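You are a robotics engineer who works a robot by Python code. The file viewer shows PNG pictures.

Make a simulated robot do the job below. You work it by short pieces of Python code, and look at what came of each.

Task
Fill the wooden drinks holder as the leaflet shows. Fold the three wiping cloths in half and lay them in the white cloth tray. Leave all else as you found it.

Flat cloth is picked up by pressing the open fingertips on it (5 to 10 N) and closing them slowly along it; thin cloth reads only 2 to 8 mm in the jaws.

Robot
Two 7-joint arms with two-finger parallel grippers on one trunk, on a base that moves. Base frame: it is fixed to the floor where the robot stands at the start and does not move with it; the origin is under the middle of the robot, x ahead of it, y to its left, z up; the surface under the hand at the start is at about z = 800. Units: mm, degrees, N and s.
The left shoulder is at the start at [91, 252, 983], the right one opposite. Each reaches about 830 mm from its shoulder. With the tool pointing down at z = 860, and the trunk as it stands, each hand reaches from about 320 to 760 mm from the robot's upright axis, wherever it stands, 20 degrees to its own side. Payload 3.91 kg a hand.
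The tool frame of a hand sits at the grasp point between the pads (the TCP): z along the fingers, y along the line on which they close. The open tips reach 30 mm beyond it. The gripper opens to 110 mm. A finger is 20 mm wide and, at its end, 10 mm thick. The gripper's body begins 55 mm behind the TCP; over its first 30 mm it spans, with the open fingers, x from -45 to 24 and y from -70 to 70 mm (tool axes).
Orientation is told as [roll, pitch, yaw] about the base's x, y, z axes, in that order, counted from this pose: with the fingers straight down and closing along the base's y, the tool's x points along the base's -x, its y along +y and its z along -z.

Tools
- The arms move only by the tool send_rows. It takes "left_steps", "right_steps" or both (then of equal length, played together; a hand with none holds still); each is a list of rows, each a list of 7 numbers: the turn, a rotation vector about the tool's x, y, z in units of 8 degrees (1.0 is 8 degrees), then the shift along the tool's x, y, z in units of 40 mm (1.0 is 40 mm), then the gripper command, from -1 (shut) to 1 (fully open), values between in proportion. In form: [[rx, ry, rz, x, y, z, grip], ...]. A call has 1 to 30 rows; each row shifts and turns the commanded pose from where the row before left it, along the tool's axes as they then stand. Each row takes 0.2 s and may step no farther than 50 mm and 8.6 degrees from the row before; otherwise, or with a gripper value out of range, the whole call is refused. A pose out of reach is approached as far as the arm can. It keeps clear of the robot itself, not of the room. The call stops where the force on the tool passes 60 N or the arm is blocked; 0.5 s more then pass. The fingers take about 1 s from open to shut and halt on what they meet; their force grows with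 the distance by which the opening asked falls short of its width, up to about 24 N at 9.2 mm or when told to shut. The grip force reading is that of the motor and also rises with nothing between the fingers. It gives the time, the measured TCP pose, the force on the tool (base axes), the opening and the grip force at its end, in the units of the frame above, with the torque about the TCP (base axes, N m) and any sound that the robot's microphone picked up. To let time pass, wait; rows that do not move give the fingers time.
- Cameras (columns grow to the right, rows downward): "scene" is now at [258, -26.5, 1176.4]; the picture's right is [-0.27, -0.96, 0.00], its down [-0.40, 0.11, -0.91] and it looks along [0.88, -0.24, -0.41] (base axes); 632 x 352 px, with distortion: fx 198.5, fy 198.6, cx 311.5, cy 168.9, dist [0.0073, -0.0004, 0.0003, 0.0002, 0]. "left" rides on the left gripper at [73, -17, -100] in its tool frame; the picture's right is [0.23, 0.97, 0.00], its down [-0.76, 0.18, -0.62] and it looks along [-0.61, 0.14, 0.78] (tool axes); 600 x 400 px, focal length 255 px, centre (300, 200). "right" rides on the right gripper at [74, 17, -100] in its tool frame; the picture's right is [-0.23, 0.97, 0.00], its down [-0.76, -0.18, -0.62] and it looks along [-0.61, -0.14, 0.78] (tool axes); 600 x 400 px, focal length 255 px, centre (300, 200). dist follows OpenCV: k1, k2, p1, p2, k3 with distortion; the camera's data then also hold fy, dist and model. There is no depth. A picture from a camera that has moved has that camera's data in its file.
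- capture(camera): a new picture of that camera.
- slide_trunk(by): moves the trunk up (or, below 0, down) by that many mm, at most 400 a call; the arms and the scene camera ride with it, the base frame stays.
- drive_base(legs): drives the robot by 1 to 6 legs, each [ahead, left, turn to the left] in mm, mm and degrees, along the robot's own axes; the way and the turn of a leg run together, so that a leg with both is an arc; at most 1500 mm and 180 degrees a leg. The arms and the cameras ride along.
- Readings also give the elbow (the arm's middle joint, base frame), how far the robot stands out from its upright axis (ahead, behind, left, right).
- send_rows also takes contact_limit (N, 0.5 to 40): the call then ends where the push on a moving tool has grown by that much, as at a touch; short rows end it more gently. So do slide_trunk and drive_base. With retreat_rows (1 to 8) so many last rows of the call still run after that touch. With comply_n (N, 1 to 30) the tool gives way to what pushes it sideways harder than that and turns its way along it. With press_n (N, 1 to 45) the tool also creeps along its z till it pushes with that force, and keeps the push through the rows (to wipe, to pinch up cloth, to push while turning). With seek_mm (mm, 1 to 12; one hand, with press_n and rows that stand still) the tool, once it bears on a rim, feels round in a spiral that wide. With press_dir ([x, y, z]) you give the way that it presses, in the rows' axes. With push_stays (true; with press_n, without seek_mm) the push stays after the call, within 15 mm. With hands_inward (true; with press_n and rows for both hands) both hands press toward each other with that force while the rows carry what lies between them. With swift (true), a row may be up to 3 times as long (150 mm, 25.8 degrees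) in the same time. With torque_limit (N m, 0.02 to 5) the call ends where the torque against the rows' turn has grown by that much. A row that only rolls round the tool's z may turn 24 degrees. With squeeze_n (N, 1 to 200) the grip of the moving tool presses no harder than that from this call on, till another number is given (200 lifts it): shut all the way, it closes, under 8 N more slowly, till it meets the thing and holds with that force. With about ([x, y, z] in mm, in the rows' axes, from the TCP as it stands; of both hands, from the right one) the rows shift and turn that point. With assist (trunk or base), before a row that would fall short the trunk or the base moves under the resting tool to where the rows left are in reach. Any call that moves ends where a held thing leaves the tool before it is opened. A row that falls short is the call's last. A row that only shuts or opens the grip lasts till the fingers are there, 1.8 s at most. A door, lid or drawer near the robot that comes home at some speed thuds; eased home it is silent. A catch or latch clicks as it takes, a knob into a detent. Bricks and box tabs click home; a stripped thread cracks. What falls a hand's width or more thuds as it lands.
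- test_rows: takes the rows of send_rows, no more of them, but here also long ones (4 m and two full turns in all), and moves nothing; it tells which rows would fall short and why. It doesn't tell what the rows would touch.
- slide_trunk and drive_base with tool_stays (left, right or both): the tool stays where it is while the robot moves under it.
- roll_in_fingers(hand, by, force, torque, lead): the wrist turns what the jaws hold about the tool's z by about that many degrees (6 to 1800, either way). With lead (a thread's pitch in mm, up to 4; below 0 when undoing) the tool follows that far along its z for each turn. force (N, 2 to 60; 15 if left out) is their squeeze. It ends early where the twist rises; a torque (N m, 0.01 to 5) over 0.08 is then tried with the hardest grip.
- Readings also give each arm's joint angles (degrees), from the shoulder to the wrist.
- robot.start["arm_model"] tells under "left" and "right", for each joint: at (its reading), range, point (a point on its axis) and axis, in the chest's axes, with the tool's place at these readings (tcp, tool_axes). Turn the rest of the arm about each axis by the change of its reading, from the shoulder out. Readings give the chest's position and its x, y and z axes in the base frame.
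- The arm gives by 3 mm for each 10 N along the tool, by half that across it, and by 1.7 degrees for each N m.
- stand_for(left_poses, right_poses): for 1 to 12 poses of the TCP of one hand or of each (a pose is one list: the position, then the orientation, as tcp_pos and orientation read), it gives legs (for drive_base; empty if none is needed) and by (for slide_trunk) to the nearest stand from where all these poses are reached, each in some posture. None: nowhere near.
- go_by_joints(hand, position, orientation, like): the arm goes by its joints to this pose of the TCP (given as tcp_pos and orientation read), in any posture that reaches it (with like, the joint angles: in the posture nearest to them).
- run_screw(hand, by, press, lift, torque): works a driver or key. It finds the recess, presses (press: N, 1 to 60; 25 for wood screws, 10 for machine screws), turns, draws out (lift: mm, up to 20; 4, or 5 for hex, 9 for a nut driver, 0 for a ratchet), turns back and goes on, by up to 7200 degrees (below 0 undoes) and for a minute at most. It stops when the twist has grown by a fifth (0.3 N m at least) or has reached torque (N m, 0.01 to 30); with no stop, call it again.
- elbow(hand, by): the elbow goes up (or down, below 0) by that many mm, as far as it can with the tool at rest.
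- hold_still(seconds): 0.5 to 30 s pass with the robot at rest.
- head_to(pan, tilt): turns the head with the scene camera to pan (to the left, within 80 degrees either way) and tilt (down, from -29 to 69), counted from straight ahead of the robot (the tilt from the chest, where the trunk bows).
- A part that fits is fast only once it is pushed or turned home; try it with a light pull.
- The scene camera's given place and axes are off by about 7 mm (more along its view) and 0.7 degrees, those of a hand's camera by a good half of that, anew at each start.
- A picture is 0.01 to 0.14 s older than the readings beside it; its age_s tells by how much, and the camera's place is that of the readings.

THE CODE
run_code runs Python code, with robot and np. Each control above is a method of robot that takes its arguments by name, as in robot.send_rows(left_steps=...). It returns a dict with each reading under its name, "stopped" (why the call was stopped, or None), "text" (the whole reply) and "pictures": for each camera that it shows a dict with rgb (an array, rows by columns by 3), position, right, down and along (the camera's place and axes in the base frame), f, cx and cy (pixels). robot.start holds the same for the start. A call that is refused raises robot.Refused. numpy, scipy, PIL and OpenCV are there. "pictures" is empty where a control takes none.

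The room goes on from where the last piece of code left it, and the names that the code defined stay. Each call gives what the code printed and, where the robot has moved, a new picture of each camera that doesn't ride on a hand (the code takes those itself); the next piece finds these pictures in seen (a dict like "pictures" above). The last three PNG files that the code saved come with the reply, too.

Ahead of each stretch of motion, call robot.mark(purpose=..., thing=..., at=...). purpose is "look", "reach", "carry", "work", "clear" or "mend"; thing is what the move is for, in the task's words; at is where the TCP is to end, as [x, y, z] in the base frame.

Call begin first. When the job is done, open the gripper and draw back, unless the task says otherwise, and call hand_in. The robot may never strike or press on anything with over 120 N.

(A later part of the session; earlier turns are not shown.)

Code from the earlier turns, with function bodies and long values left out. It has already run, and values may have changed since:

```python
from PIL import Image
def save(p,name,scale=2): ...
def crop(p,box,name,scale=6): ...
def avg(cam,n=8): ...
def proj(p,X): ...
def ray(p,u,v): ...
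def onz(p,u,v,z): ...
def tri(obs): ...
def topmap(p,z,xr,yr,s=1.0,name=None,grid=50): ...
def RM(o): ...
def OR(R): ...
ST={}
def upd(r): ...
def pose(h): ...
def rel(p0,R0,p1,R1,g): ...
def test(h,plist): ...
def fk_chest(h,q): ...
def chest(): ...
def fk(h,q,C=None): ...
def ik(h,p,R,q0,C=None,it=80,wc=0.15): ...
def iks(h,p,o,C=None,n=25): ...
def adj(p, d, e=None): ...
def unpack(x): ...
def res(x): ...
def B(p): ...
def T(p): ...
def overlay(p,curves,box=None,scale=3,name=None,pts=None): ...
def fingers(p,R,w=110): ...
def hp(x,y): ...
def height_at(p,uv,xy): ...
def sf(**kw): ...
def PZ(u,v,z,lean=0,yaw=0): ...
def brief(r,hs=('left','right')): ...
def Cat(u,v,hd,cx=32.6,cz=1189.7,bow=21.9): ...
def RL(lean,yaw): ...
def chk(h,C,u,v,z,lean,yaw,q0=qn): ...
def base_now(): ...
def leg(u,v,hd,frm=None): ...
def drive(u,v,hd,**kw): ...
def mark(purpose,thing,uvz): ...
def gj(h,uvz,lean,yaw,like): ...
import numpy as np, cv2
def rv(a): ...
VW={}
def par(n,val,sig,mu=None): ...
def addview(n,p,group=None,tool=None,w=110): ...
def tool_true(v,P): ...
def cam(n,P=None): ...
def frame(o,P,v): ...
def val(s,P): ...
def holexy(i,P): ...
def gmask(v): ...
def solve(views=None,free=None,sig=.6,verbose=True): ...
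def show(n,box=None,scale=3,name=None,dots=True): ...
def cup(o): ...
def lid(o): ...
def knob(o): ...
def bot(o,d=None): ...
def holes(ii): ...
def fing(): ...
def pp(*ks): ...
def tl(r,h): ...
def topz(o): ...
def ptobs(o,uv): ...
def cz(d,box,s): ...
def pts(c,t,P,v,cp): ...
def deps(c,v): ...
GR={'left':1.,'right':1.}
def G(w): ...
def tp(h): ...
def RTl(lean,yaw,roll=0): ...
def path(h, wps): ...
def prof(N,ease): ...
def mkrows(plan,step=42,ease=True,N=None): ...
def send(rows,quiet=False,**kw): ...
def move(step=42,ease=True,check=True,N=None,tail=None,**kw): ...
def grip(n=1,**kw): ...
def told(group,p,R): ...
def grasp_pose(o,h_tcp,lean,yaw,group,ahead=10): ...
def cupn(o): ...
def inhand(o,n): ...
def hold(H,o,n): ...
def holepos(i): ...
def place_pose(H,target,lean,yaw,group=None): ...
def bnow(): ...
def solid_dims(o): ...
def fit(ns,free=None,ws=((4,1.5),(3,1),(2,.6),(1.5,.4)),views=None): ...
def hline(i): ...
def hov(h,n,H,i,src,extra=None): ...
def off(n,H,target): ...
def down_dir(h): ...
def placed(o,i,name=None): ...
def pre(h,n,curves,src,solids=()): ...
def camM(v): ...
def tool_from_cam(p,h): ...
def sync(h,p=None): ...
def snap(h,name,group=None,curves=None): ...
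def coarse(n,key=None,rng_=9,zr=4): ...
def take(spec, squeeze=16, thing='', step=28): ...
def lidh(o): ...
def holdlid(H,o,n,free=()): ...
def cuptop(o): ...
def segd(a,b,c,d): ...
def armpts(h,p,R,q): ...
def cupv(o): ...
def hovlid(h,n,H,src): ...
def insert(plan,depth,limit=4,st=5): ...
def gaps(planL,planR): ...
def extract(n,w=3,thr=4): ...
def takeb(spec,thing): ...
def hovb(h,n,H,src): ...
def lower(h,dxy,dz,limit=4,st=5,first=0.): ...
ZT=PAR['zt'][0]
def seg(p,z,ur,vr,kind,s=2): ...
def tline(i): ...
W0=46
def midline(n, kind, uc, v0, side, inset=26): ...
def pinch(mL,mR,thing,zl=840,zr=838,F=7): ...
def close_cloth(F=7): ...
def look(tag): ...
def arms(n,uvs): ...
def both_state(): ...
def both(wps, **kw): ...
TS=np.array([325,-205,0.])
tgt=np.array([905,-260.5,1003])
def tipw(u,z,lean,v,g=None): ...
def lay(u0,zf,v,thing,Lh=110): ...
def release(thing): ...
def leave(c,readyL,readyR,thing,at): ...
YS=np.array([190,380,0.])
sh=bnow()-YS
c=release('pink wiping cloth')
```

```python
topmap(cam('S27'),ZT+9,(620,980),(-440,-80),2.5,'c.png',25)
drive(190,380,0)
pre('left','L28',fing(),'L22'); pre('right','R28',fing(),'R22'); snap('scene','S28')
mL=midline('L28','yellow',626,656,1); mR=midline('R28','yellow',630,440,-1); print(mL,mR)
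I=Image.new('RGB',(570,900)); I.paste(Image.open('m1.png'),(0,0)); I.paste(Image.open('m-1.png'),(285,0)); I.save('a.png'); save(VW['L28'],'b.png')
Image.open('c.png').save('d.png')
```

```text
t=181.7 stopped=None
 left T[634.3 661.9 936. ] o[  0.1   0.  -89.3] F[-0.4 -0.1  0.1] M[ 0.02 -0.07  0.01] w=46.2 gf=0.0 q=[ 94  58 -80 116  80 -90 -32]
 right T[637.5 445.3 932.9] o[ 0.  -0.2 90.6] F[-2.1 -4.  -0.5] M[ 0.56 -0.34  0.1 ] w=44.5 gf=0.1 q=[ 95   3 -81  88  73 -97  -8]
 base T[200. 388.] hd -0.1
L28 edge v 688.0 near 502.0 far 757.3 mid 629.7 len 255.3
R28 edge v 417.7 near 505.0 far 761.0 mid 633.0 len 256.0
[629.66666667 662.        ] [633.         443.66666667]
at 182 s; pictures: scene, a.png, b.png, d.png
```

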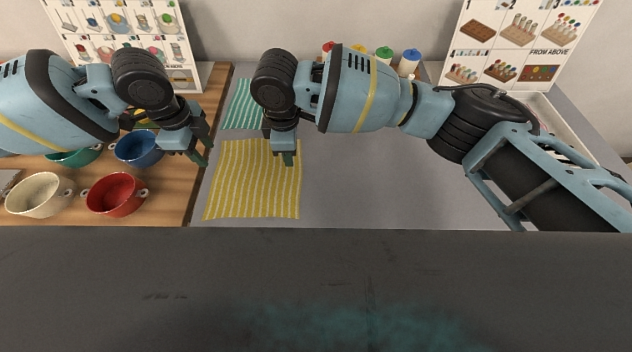

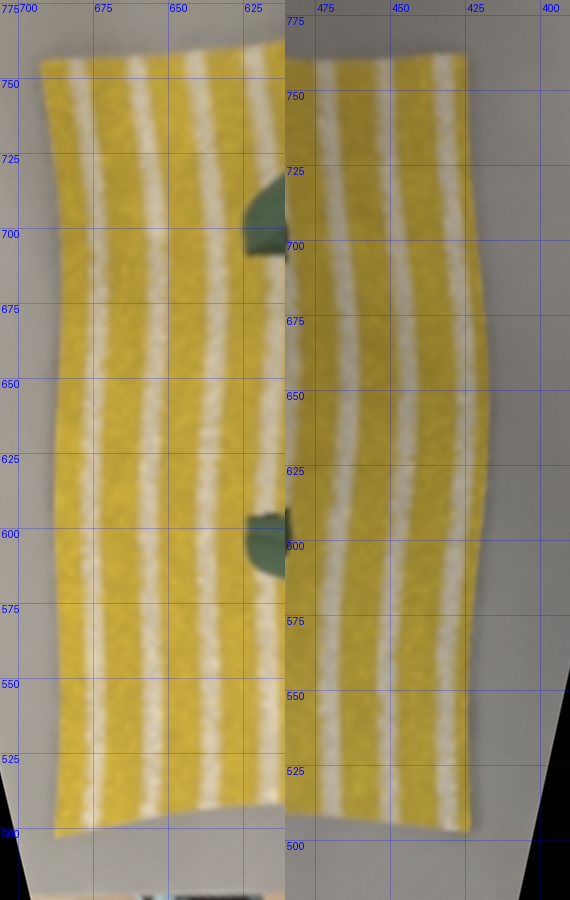

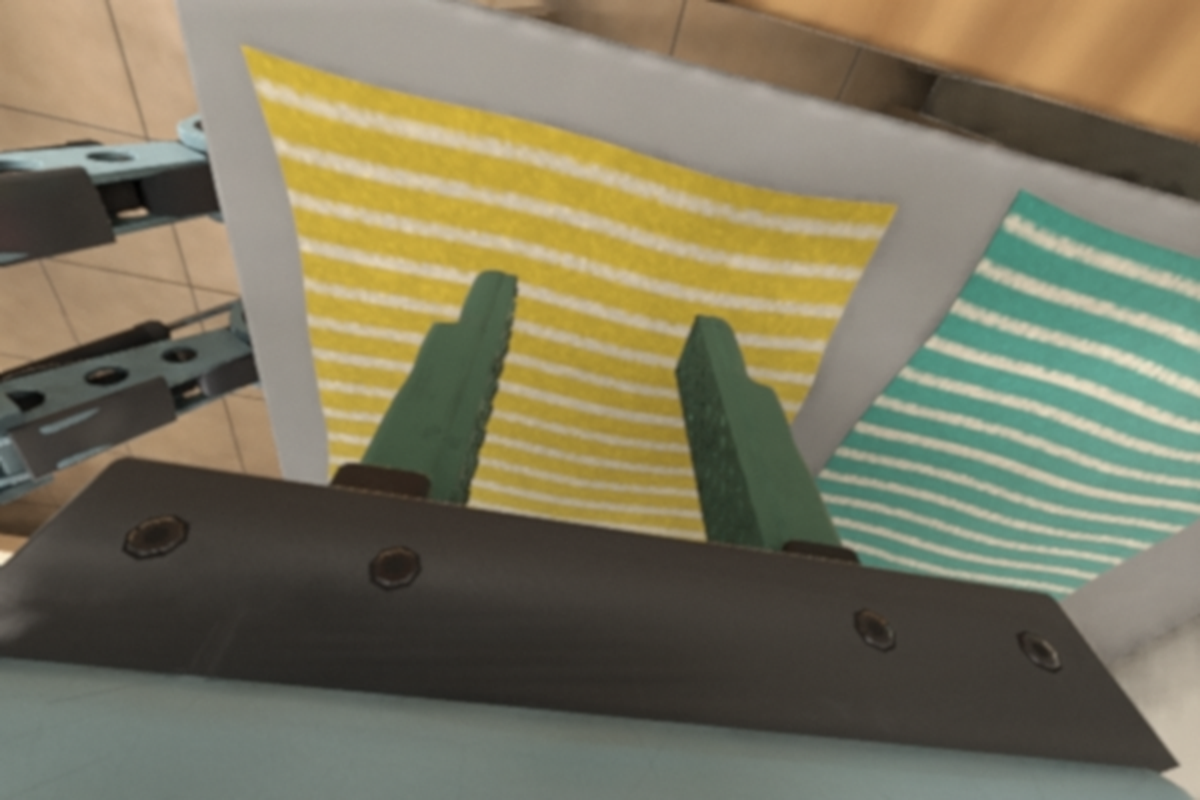

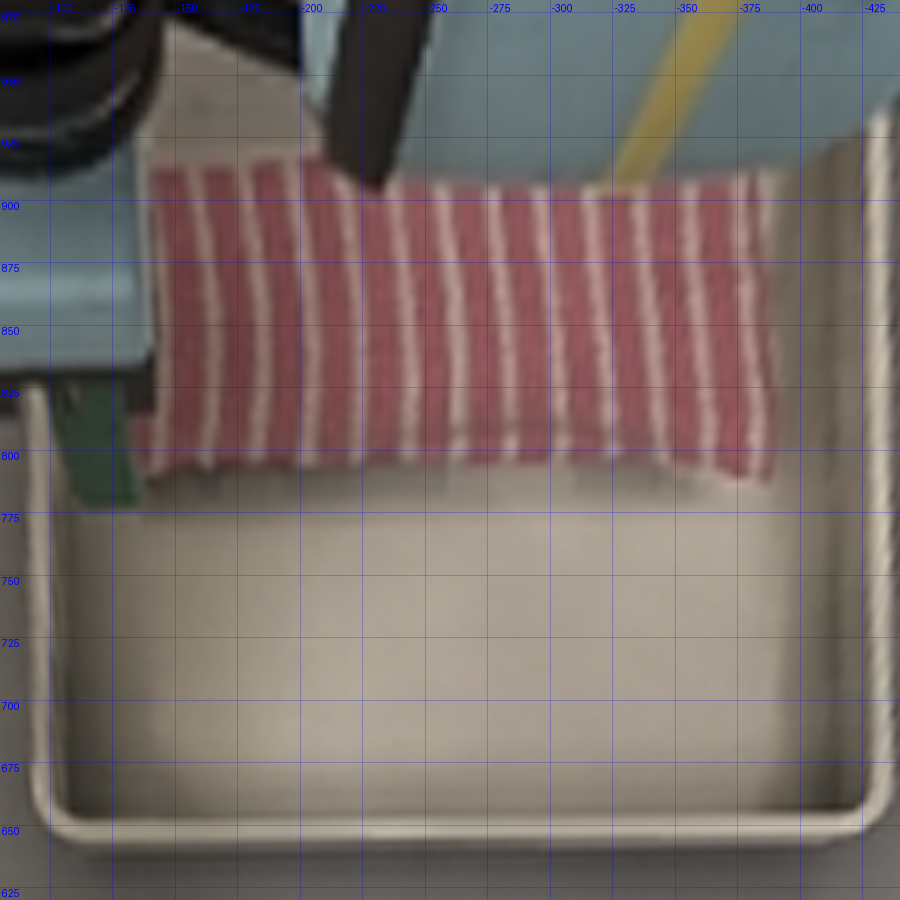

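```python
cy=pinch(np.array([629,661]),np.array([633,444.5]),'yellow wiping cloth',839,837)
assert all(ST[h+'_force'][2]>3 for h in GR)
close_cloth(); look('29')
```

```text
t=183.2 stopped=None
 left T[627.9 661.  839.1] o[  0.    0.1 -88.8] F[-0.5  0.1 -0.6] M[ 0.   -0.08 -0.01] w=46.2 gf=0.1 q=[ 84  56 -84 111  70 -80 -32]
 right T[633.3 445.5 837.2] o[-0.1  0.  91.1] F[-2.1 -3.9 -0.8] M[ 0.55 -0.36  0.1 ] w=44.5 gf=0.1 q=[ 87   3 -87  83  66 -88 -11]
 base T[200. 389.] hd -0.1
 left joints allow a turn about the tool's z of: [140.0, -210.0]
 right joints allow a turn about the tool's z of: [210.0, -160.0]
t=184.2 stopped=None
 left T[628.5 660.9 835. ] o[  0.4   0.2 -88.8] F[-3.5  1.8  9.8] M[ 0.07 -0.26  0.04] w=46.2 gf=0.0 q=[ 84  55 -84 111  69 -80 -32]
 right T[632.9 445.5 832.5] o[ 0.   0.  91.1] F[-1.1 -5.   8.9] M[ 0.46 -0.22  0.12] w=44.5 gf=0.0 q=[ 87   3 -87  82  65 -88 -12]
 base T[200. 389.] hd -0.1
 left_mean force: [-0.93, 1.19, 3.63]
 right_mean force: [-3.17, -3.29, 3.48]
 left joints allow a turn about the tool's z of: [140.0, -210.0]
 right joints allow a turn about the tool's z of: [210.0, -160.0]
t=193.0 stopped=None
 left T[629.5 660.3 834.8] o[  0.3   0.2 -88.8] F[0.4 0.4 6.4] M[ 0.1  -0.1   0.02] w=2.2 gf=24.8 q=[ 84  55 -84 111  69 -80 -32]
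 right T[632.  446.7 832.6] o[-0.1 -0.2 91.3] F[-4.4 -3.6  8.4] M[ 0.53 -0.32  0.11] w=2.2 gf=22.7 q=[ 86   3 -87  83  65 -88 -12]
 base T[200. 389.] hd -0.1
 left_mean force: [0.29, -0.01, 7.03]
 right_mean force: [-3.63, -2.27, 6.98]
 left joints allow a turn about the tool's z of: [140.0, -210.0]
 right joints allow a turn about the tool's z of: [210.0, -160.0]
at 193 s; pictures: scene, a.png, b.png
```

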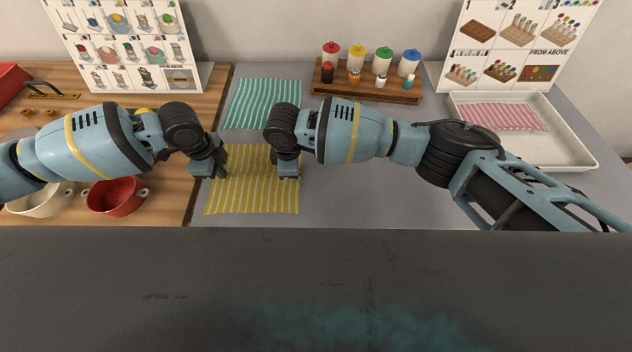

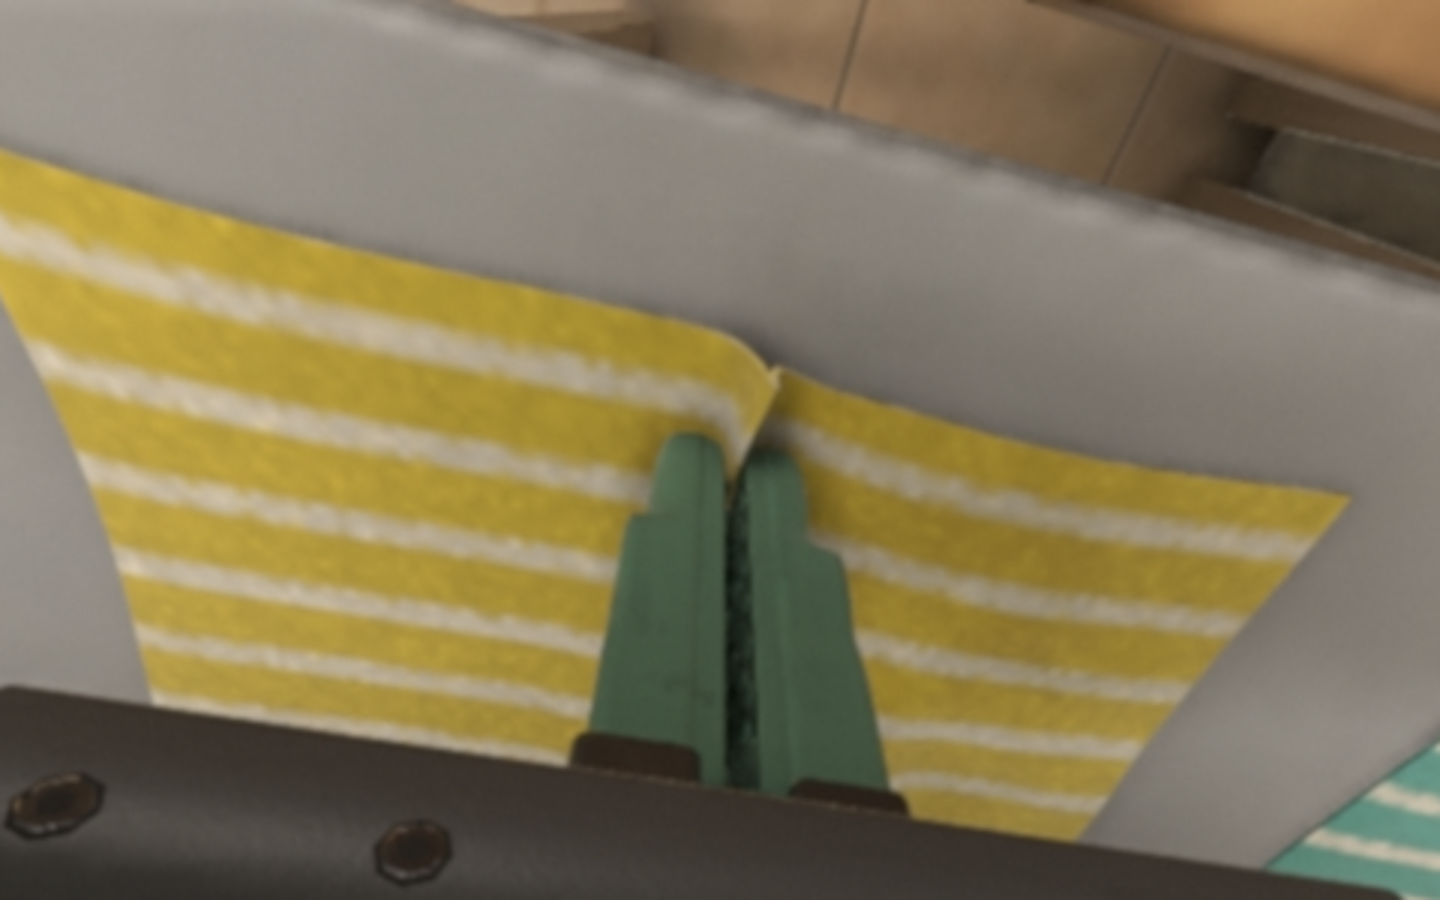

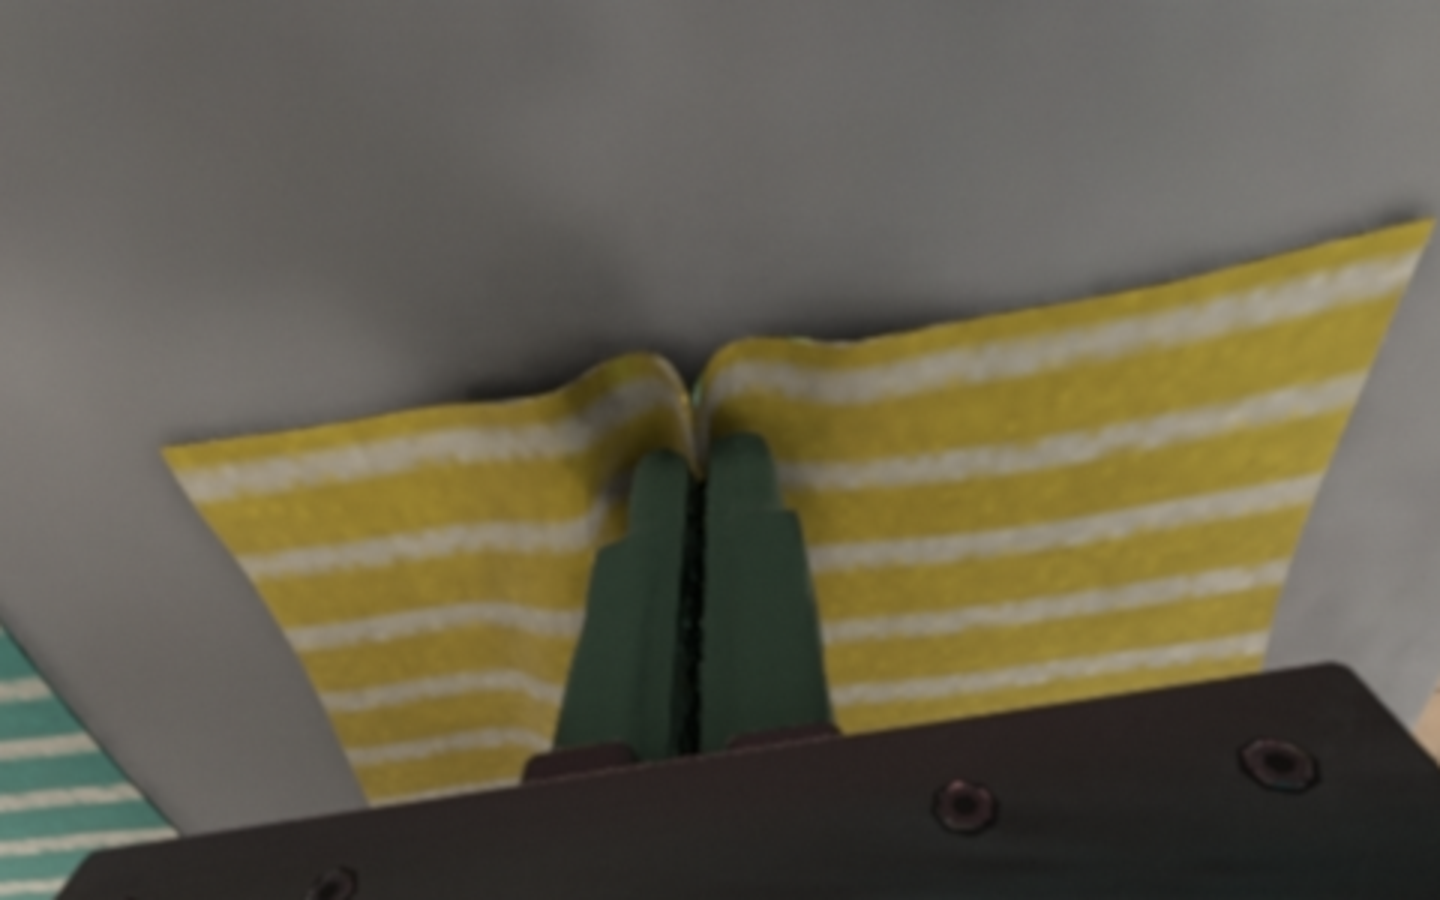

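```python
print(arms('L29',[(-20,145),(1350,495)]),arms('R29',[(163,448),(1435,217)]))
c,d,_,_=both_state(); SP=np.hypot(d[0],d[1]); DZ=1.5; cy=-np.degrees(np.arctan2(d[0],d[1])); print(SP,d[2],cy)
sh=TS-bnow(); tgt=np.array([880,-262,1003])
mark('work','yellow wiping cloth: fold in half',tp('left')[0]+[0,0,170])
both([(c+[0,0,110],cy,0),(c+[15,-25,162],cy,0),(tgt-sh,0.5,0)],step=26)
look('30'); crop(VW['S30'],(220,60,440,220),'c.png',5)
```

```text
[array([-111. ,   27.8]), array([110.9,  26.3])] [array([ 93.1, -28.6]), array([-113.2,  -24.1])]
214.85891790495052 2.3967848069254387 0.7821755592600286
t=196.9 stopped=None
 left T[ 753.4  438.5 1001.2] o[ -0.4  -0.6 -89.9] F[-1.  -2.3 -1. ] M[-0.11 -0.12  0.  ] w=2.2 gf=23.9 q=[105  14 -78  75  82 -98 -30]
 right T[755.4 223.2 999.8] o[-0.2 -0.1 90.3] F[-2.3 -1.  -0.7] M[ 0.6  -0.36  0.14] w=2.2 gf=23.0 q=[103  29 -76  84  81 -99 -37]
 base T[200. 389.] hd -0.1
 left joints allow a turn about the tool's z of: [140.0, -200.0]
 right joints allow a turn about the tool's z of: [210.0, -130.0]
at 198 s; pictures: scene, a.png, b.png, c.png
```

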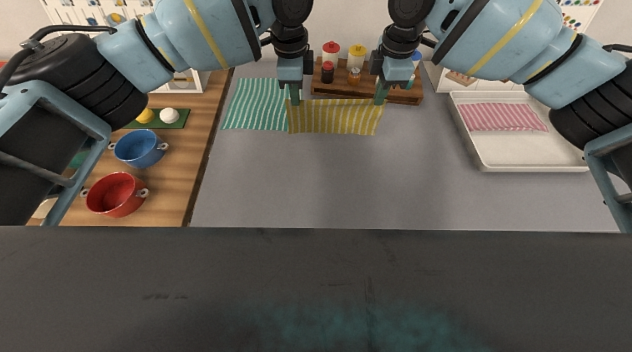

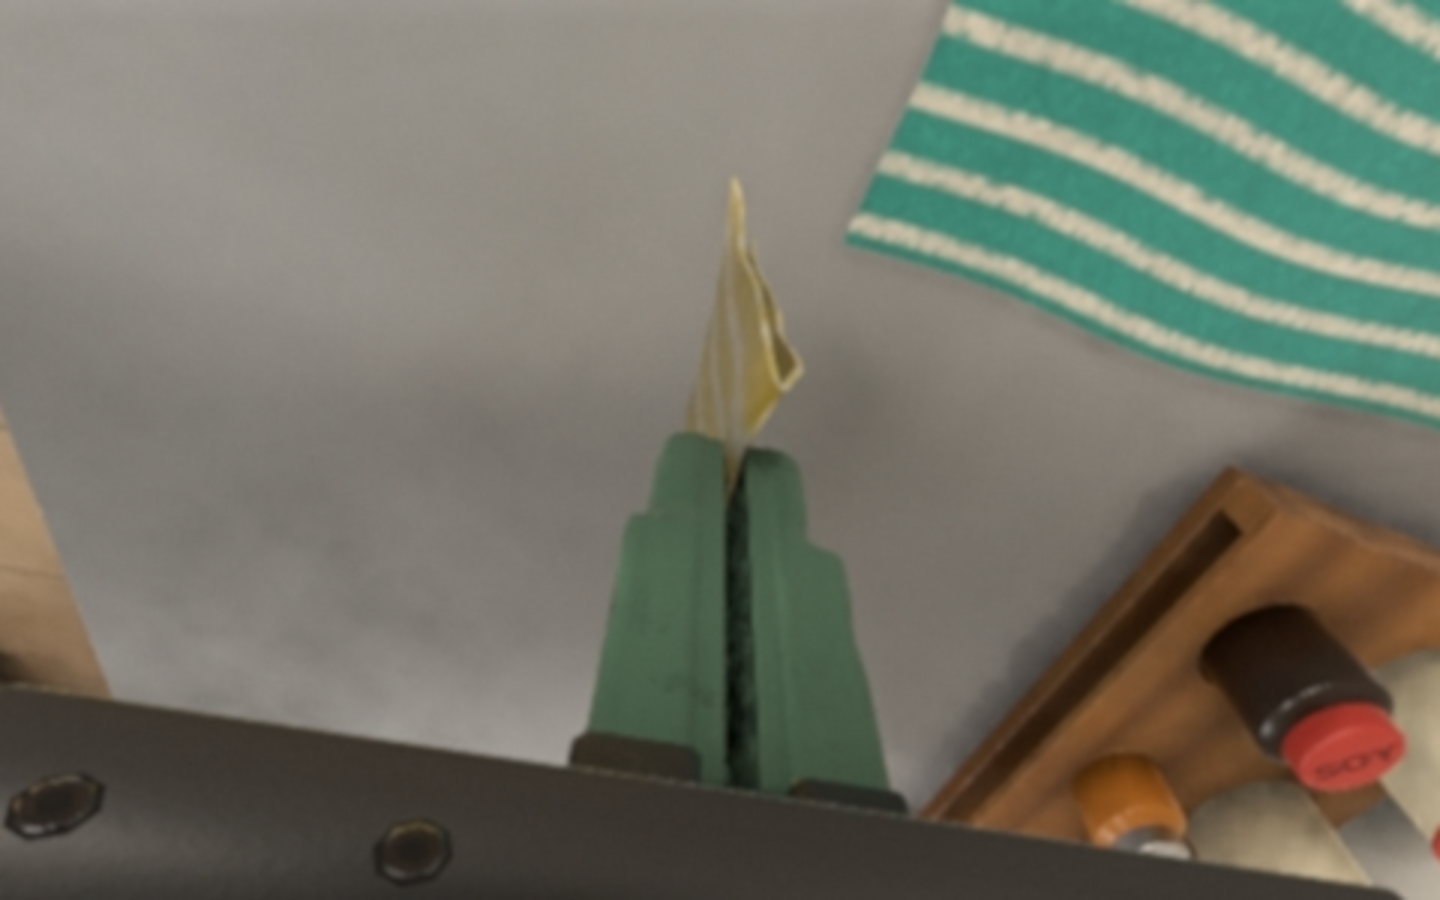

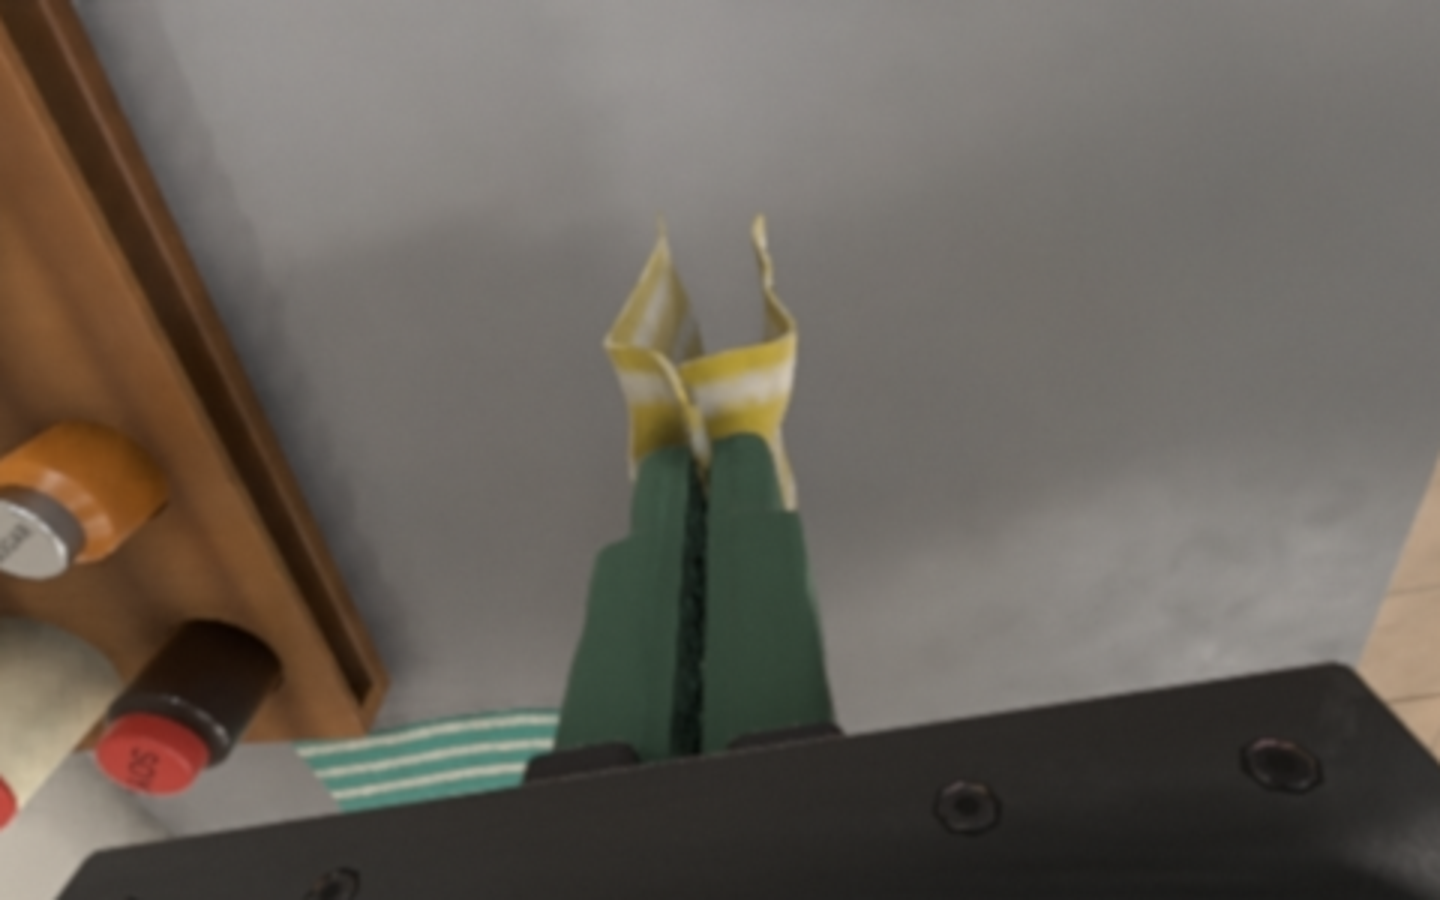

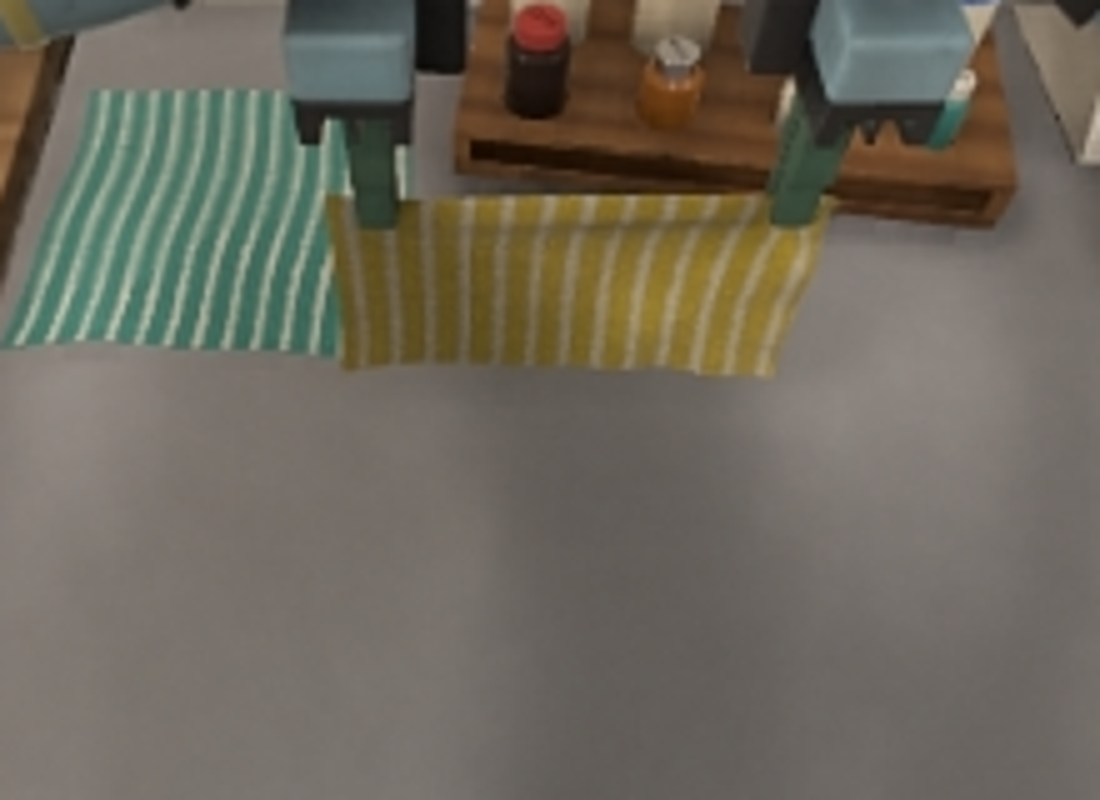

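```python
mark('carry','yellow wiping cloth to the cloth tray',tgt+[0,108,0])
drive(325,-205,0)
look('31'); crop(VW['S31'],(250,50,430,225),'c.png',5)
```

```text
t=203.3 stopped=None
 left T[ 869.8 -176.4 1000.1] o[ -0.4  -0.5 -90.6] F[ 0.  -2.5 -1. ] M[-0.05 -0.02  0.01] w=2.2 gf=24.4 q=[105  14 -79  75  82 -98 -30]
 right T[ 868.8 -391.5  999.3] o[-0.1  0.  89.5] F[-2.2 -1.4 -0.9] M[ 0.64 -0.37  0.13] w=2.2 gf=23.0 q=[103  29 -76  84  81 -99 -37]
 base T[ 314. -218.] hd -0.9
at 205 s; pictures: scene, a.png, b.png, c.png
```

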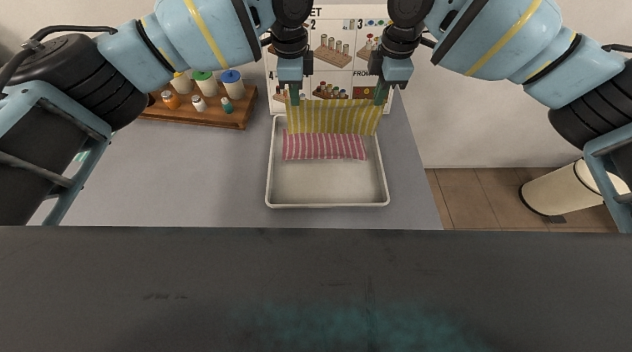

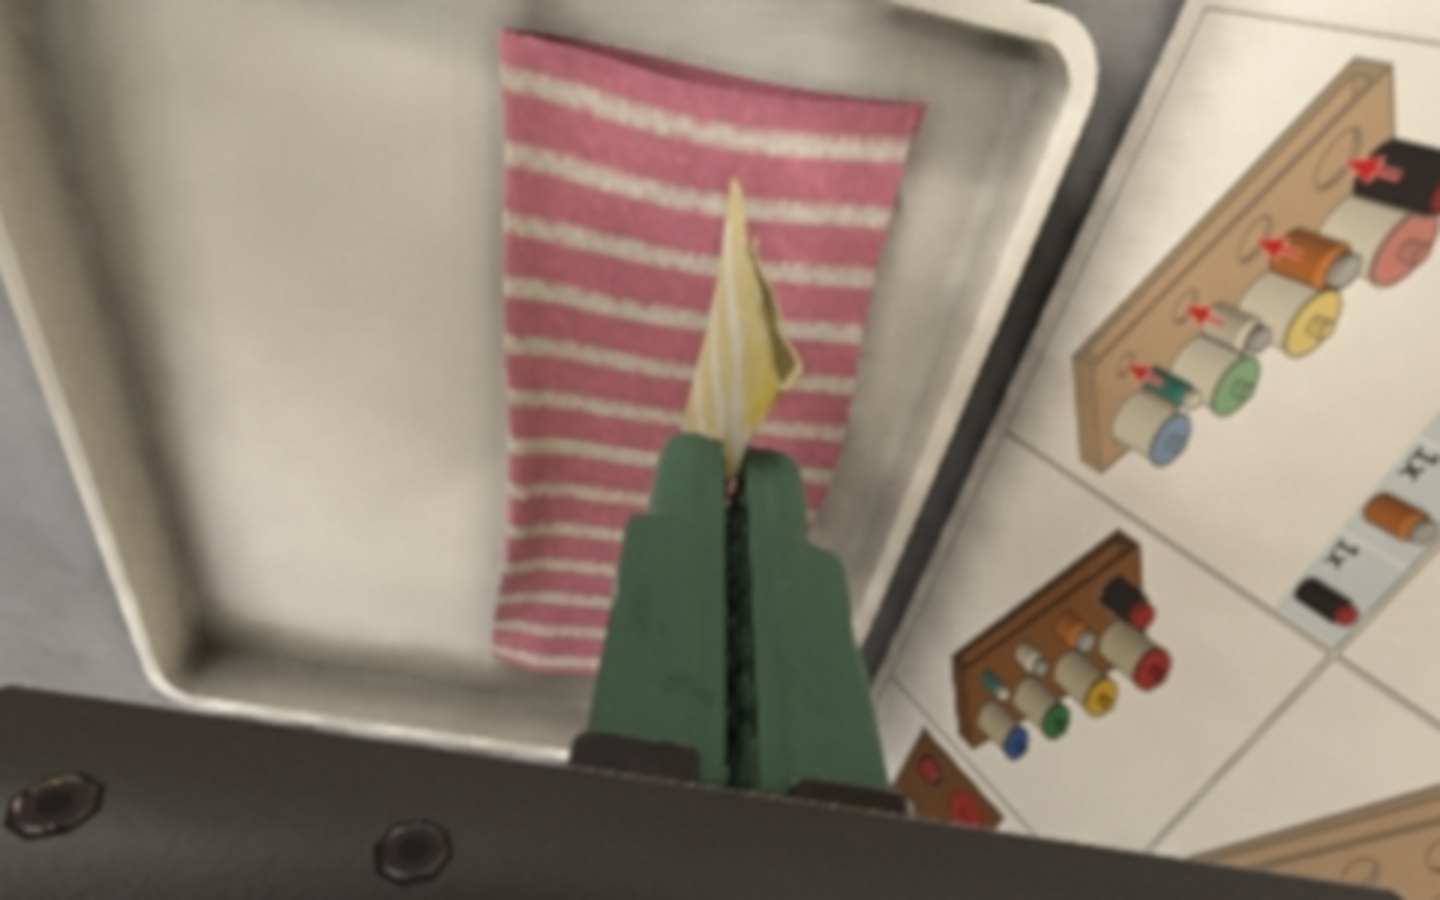

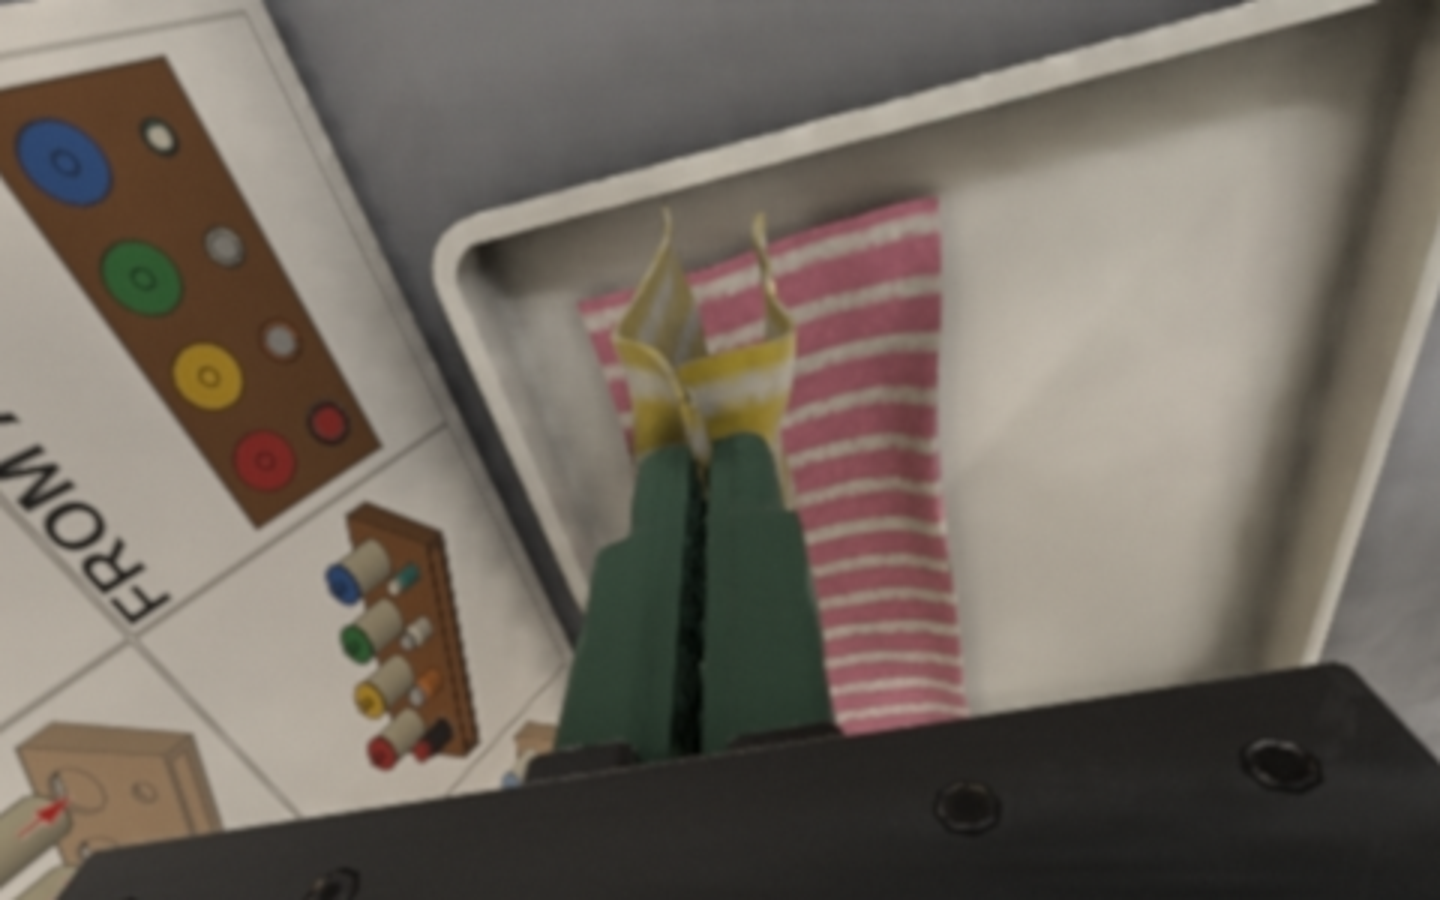

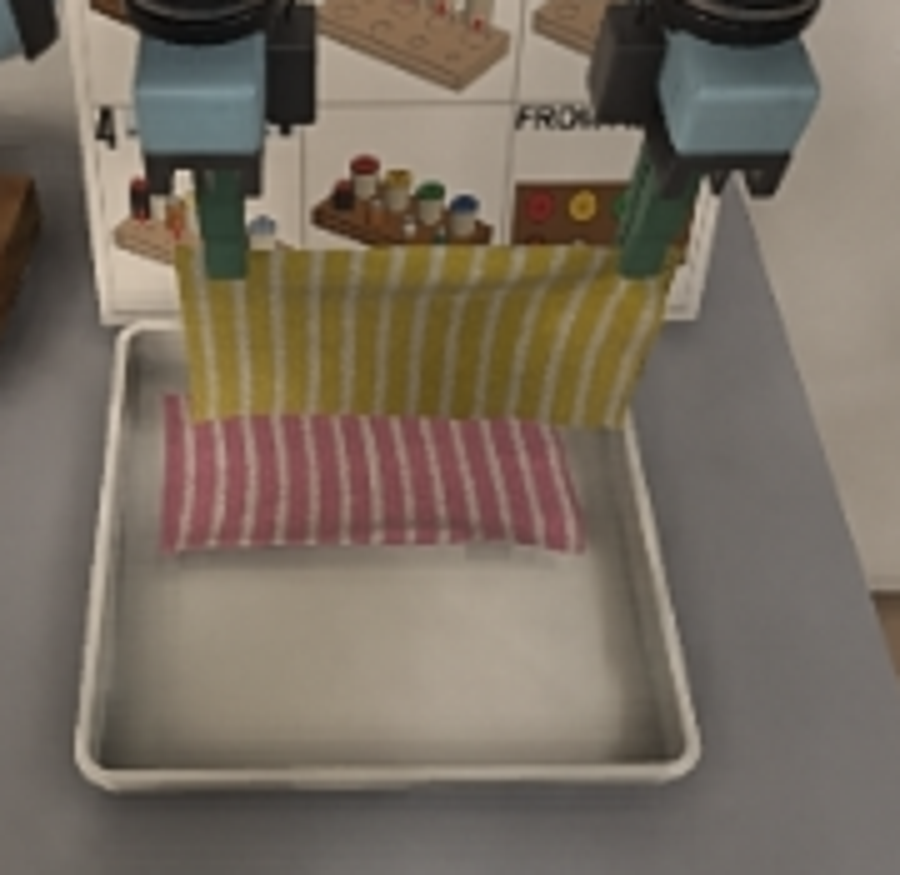

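```python
SP-=2
def lay2(us,ue,z1,zf,v,thing,Lh=110):
    w=[tipw(us+8,z1+Lh+14,0,v),tipw(us-12,z1+Lh-7,4,v),tipw((us+ue)/2,z1+Lh-50,17,v),tipw(ue+17,zf+26,28,v),tipw(ue,zf+13,30,v)]
    mark('carry',thing,w[-1][0]+[0,108,0])
    return both(w,step=16)
lay2(905,769,813,809,-262,'yellow wiping cloth into the cloth tray')
look('32'); crop(VW['S32'],(250,80,430,225),'c.png',6)
```

```text
t=208.8 stopped=None
 left T[ 753.5 -156.6  849. ] o[ 29.8  -0.1 -89.5] F[-0.5 -0.6 -0.6] M[ 0.06 -0.07  0.04] w=2.2 gf=23.8 q=[ 89  26 -97 117  34 -87   7]
 right T[ 755.1 -367.9  847. ] o[-29.9  -0.2  90.5] F[-3.1 -4.2  0.9] M[ 0.54 -0.4   0.43] w=2.2 gf=23.0 q=[ 82  40 -90 122  31 -82  -5]
 base T[ 314. -218.] hd -0.9
 left joints allow a turn about the tool's z of: [220.0, -230.0]
 right joints allow a turn about the tool's z of: [250.0, -210.0]
at 209 s; pictures: scene, a.png, b.png, c.png
```

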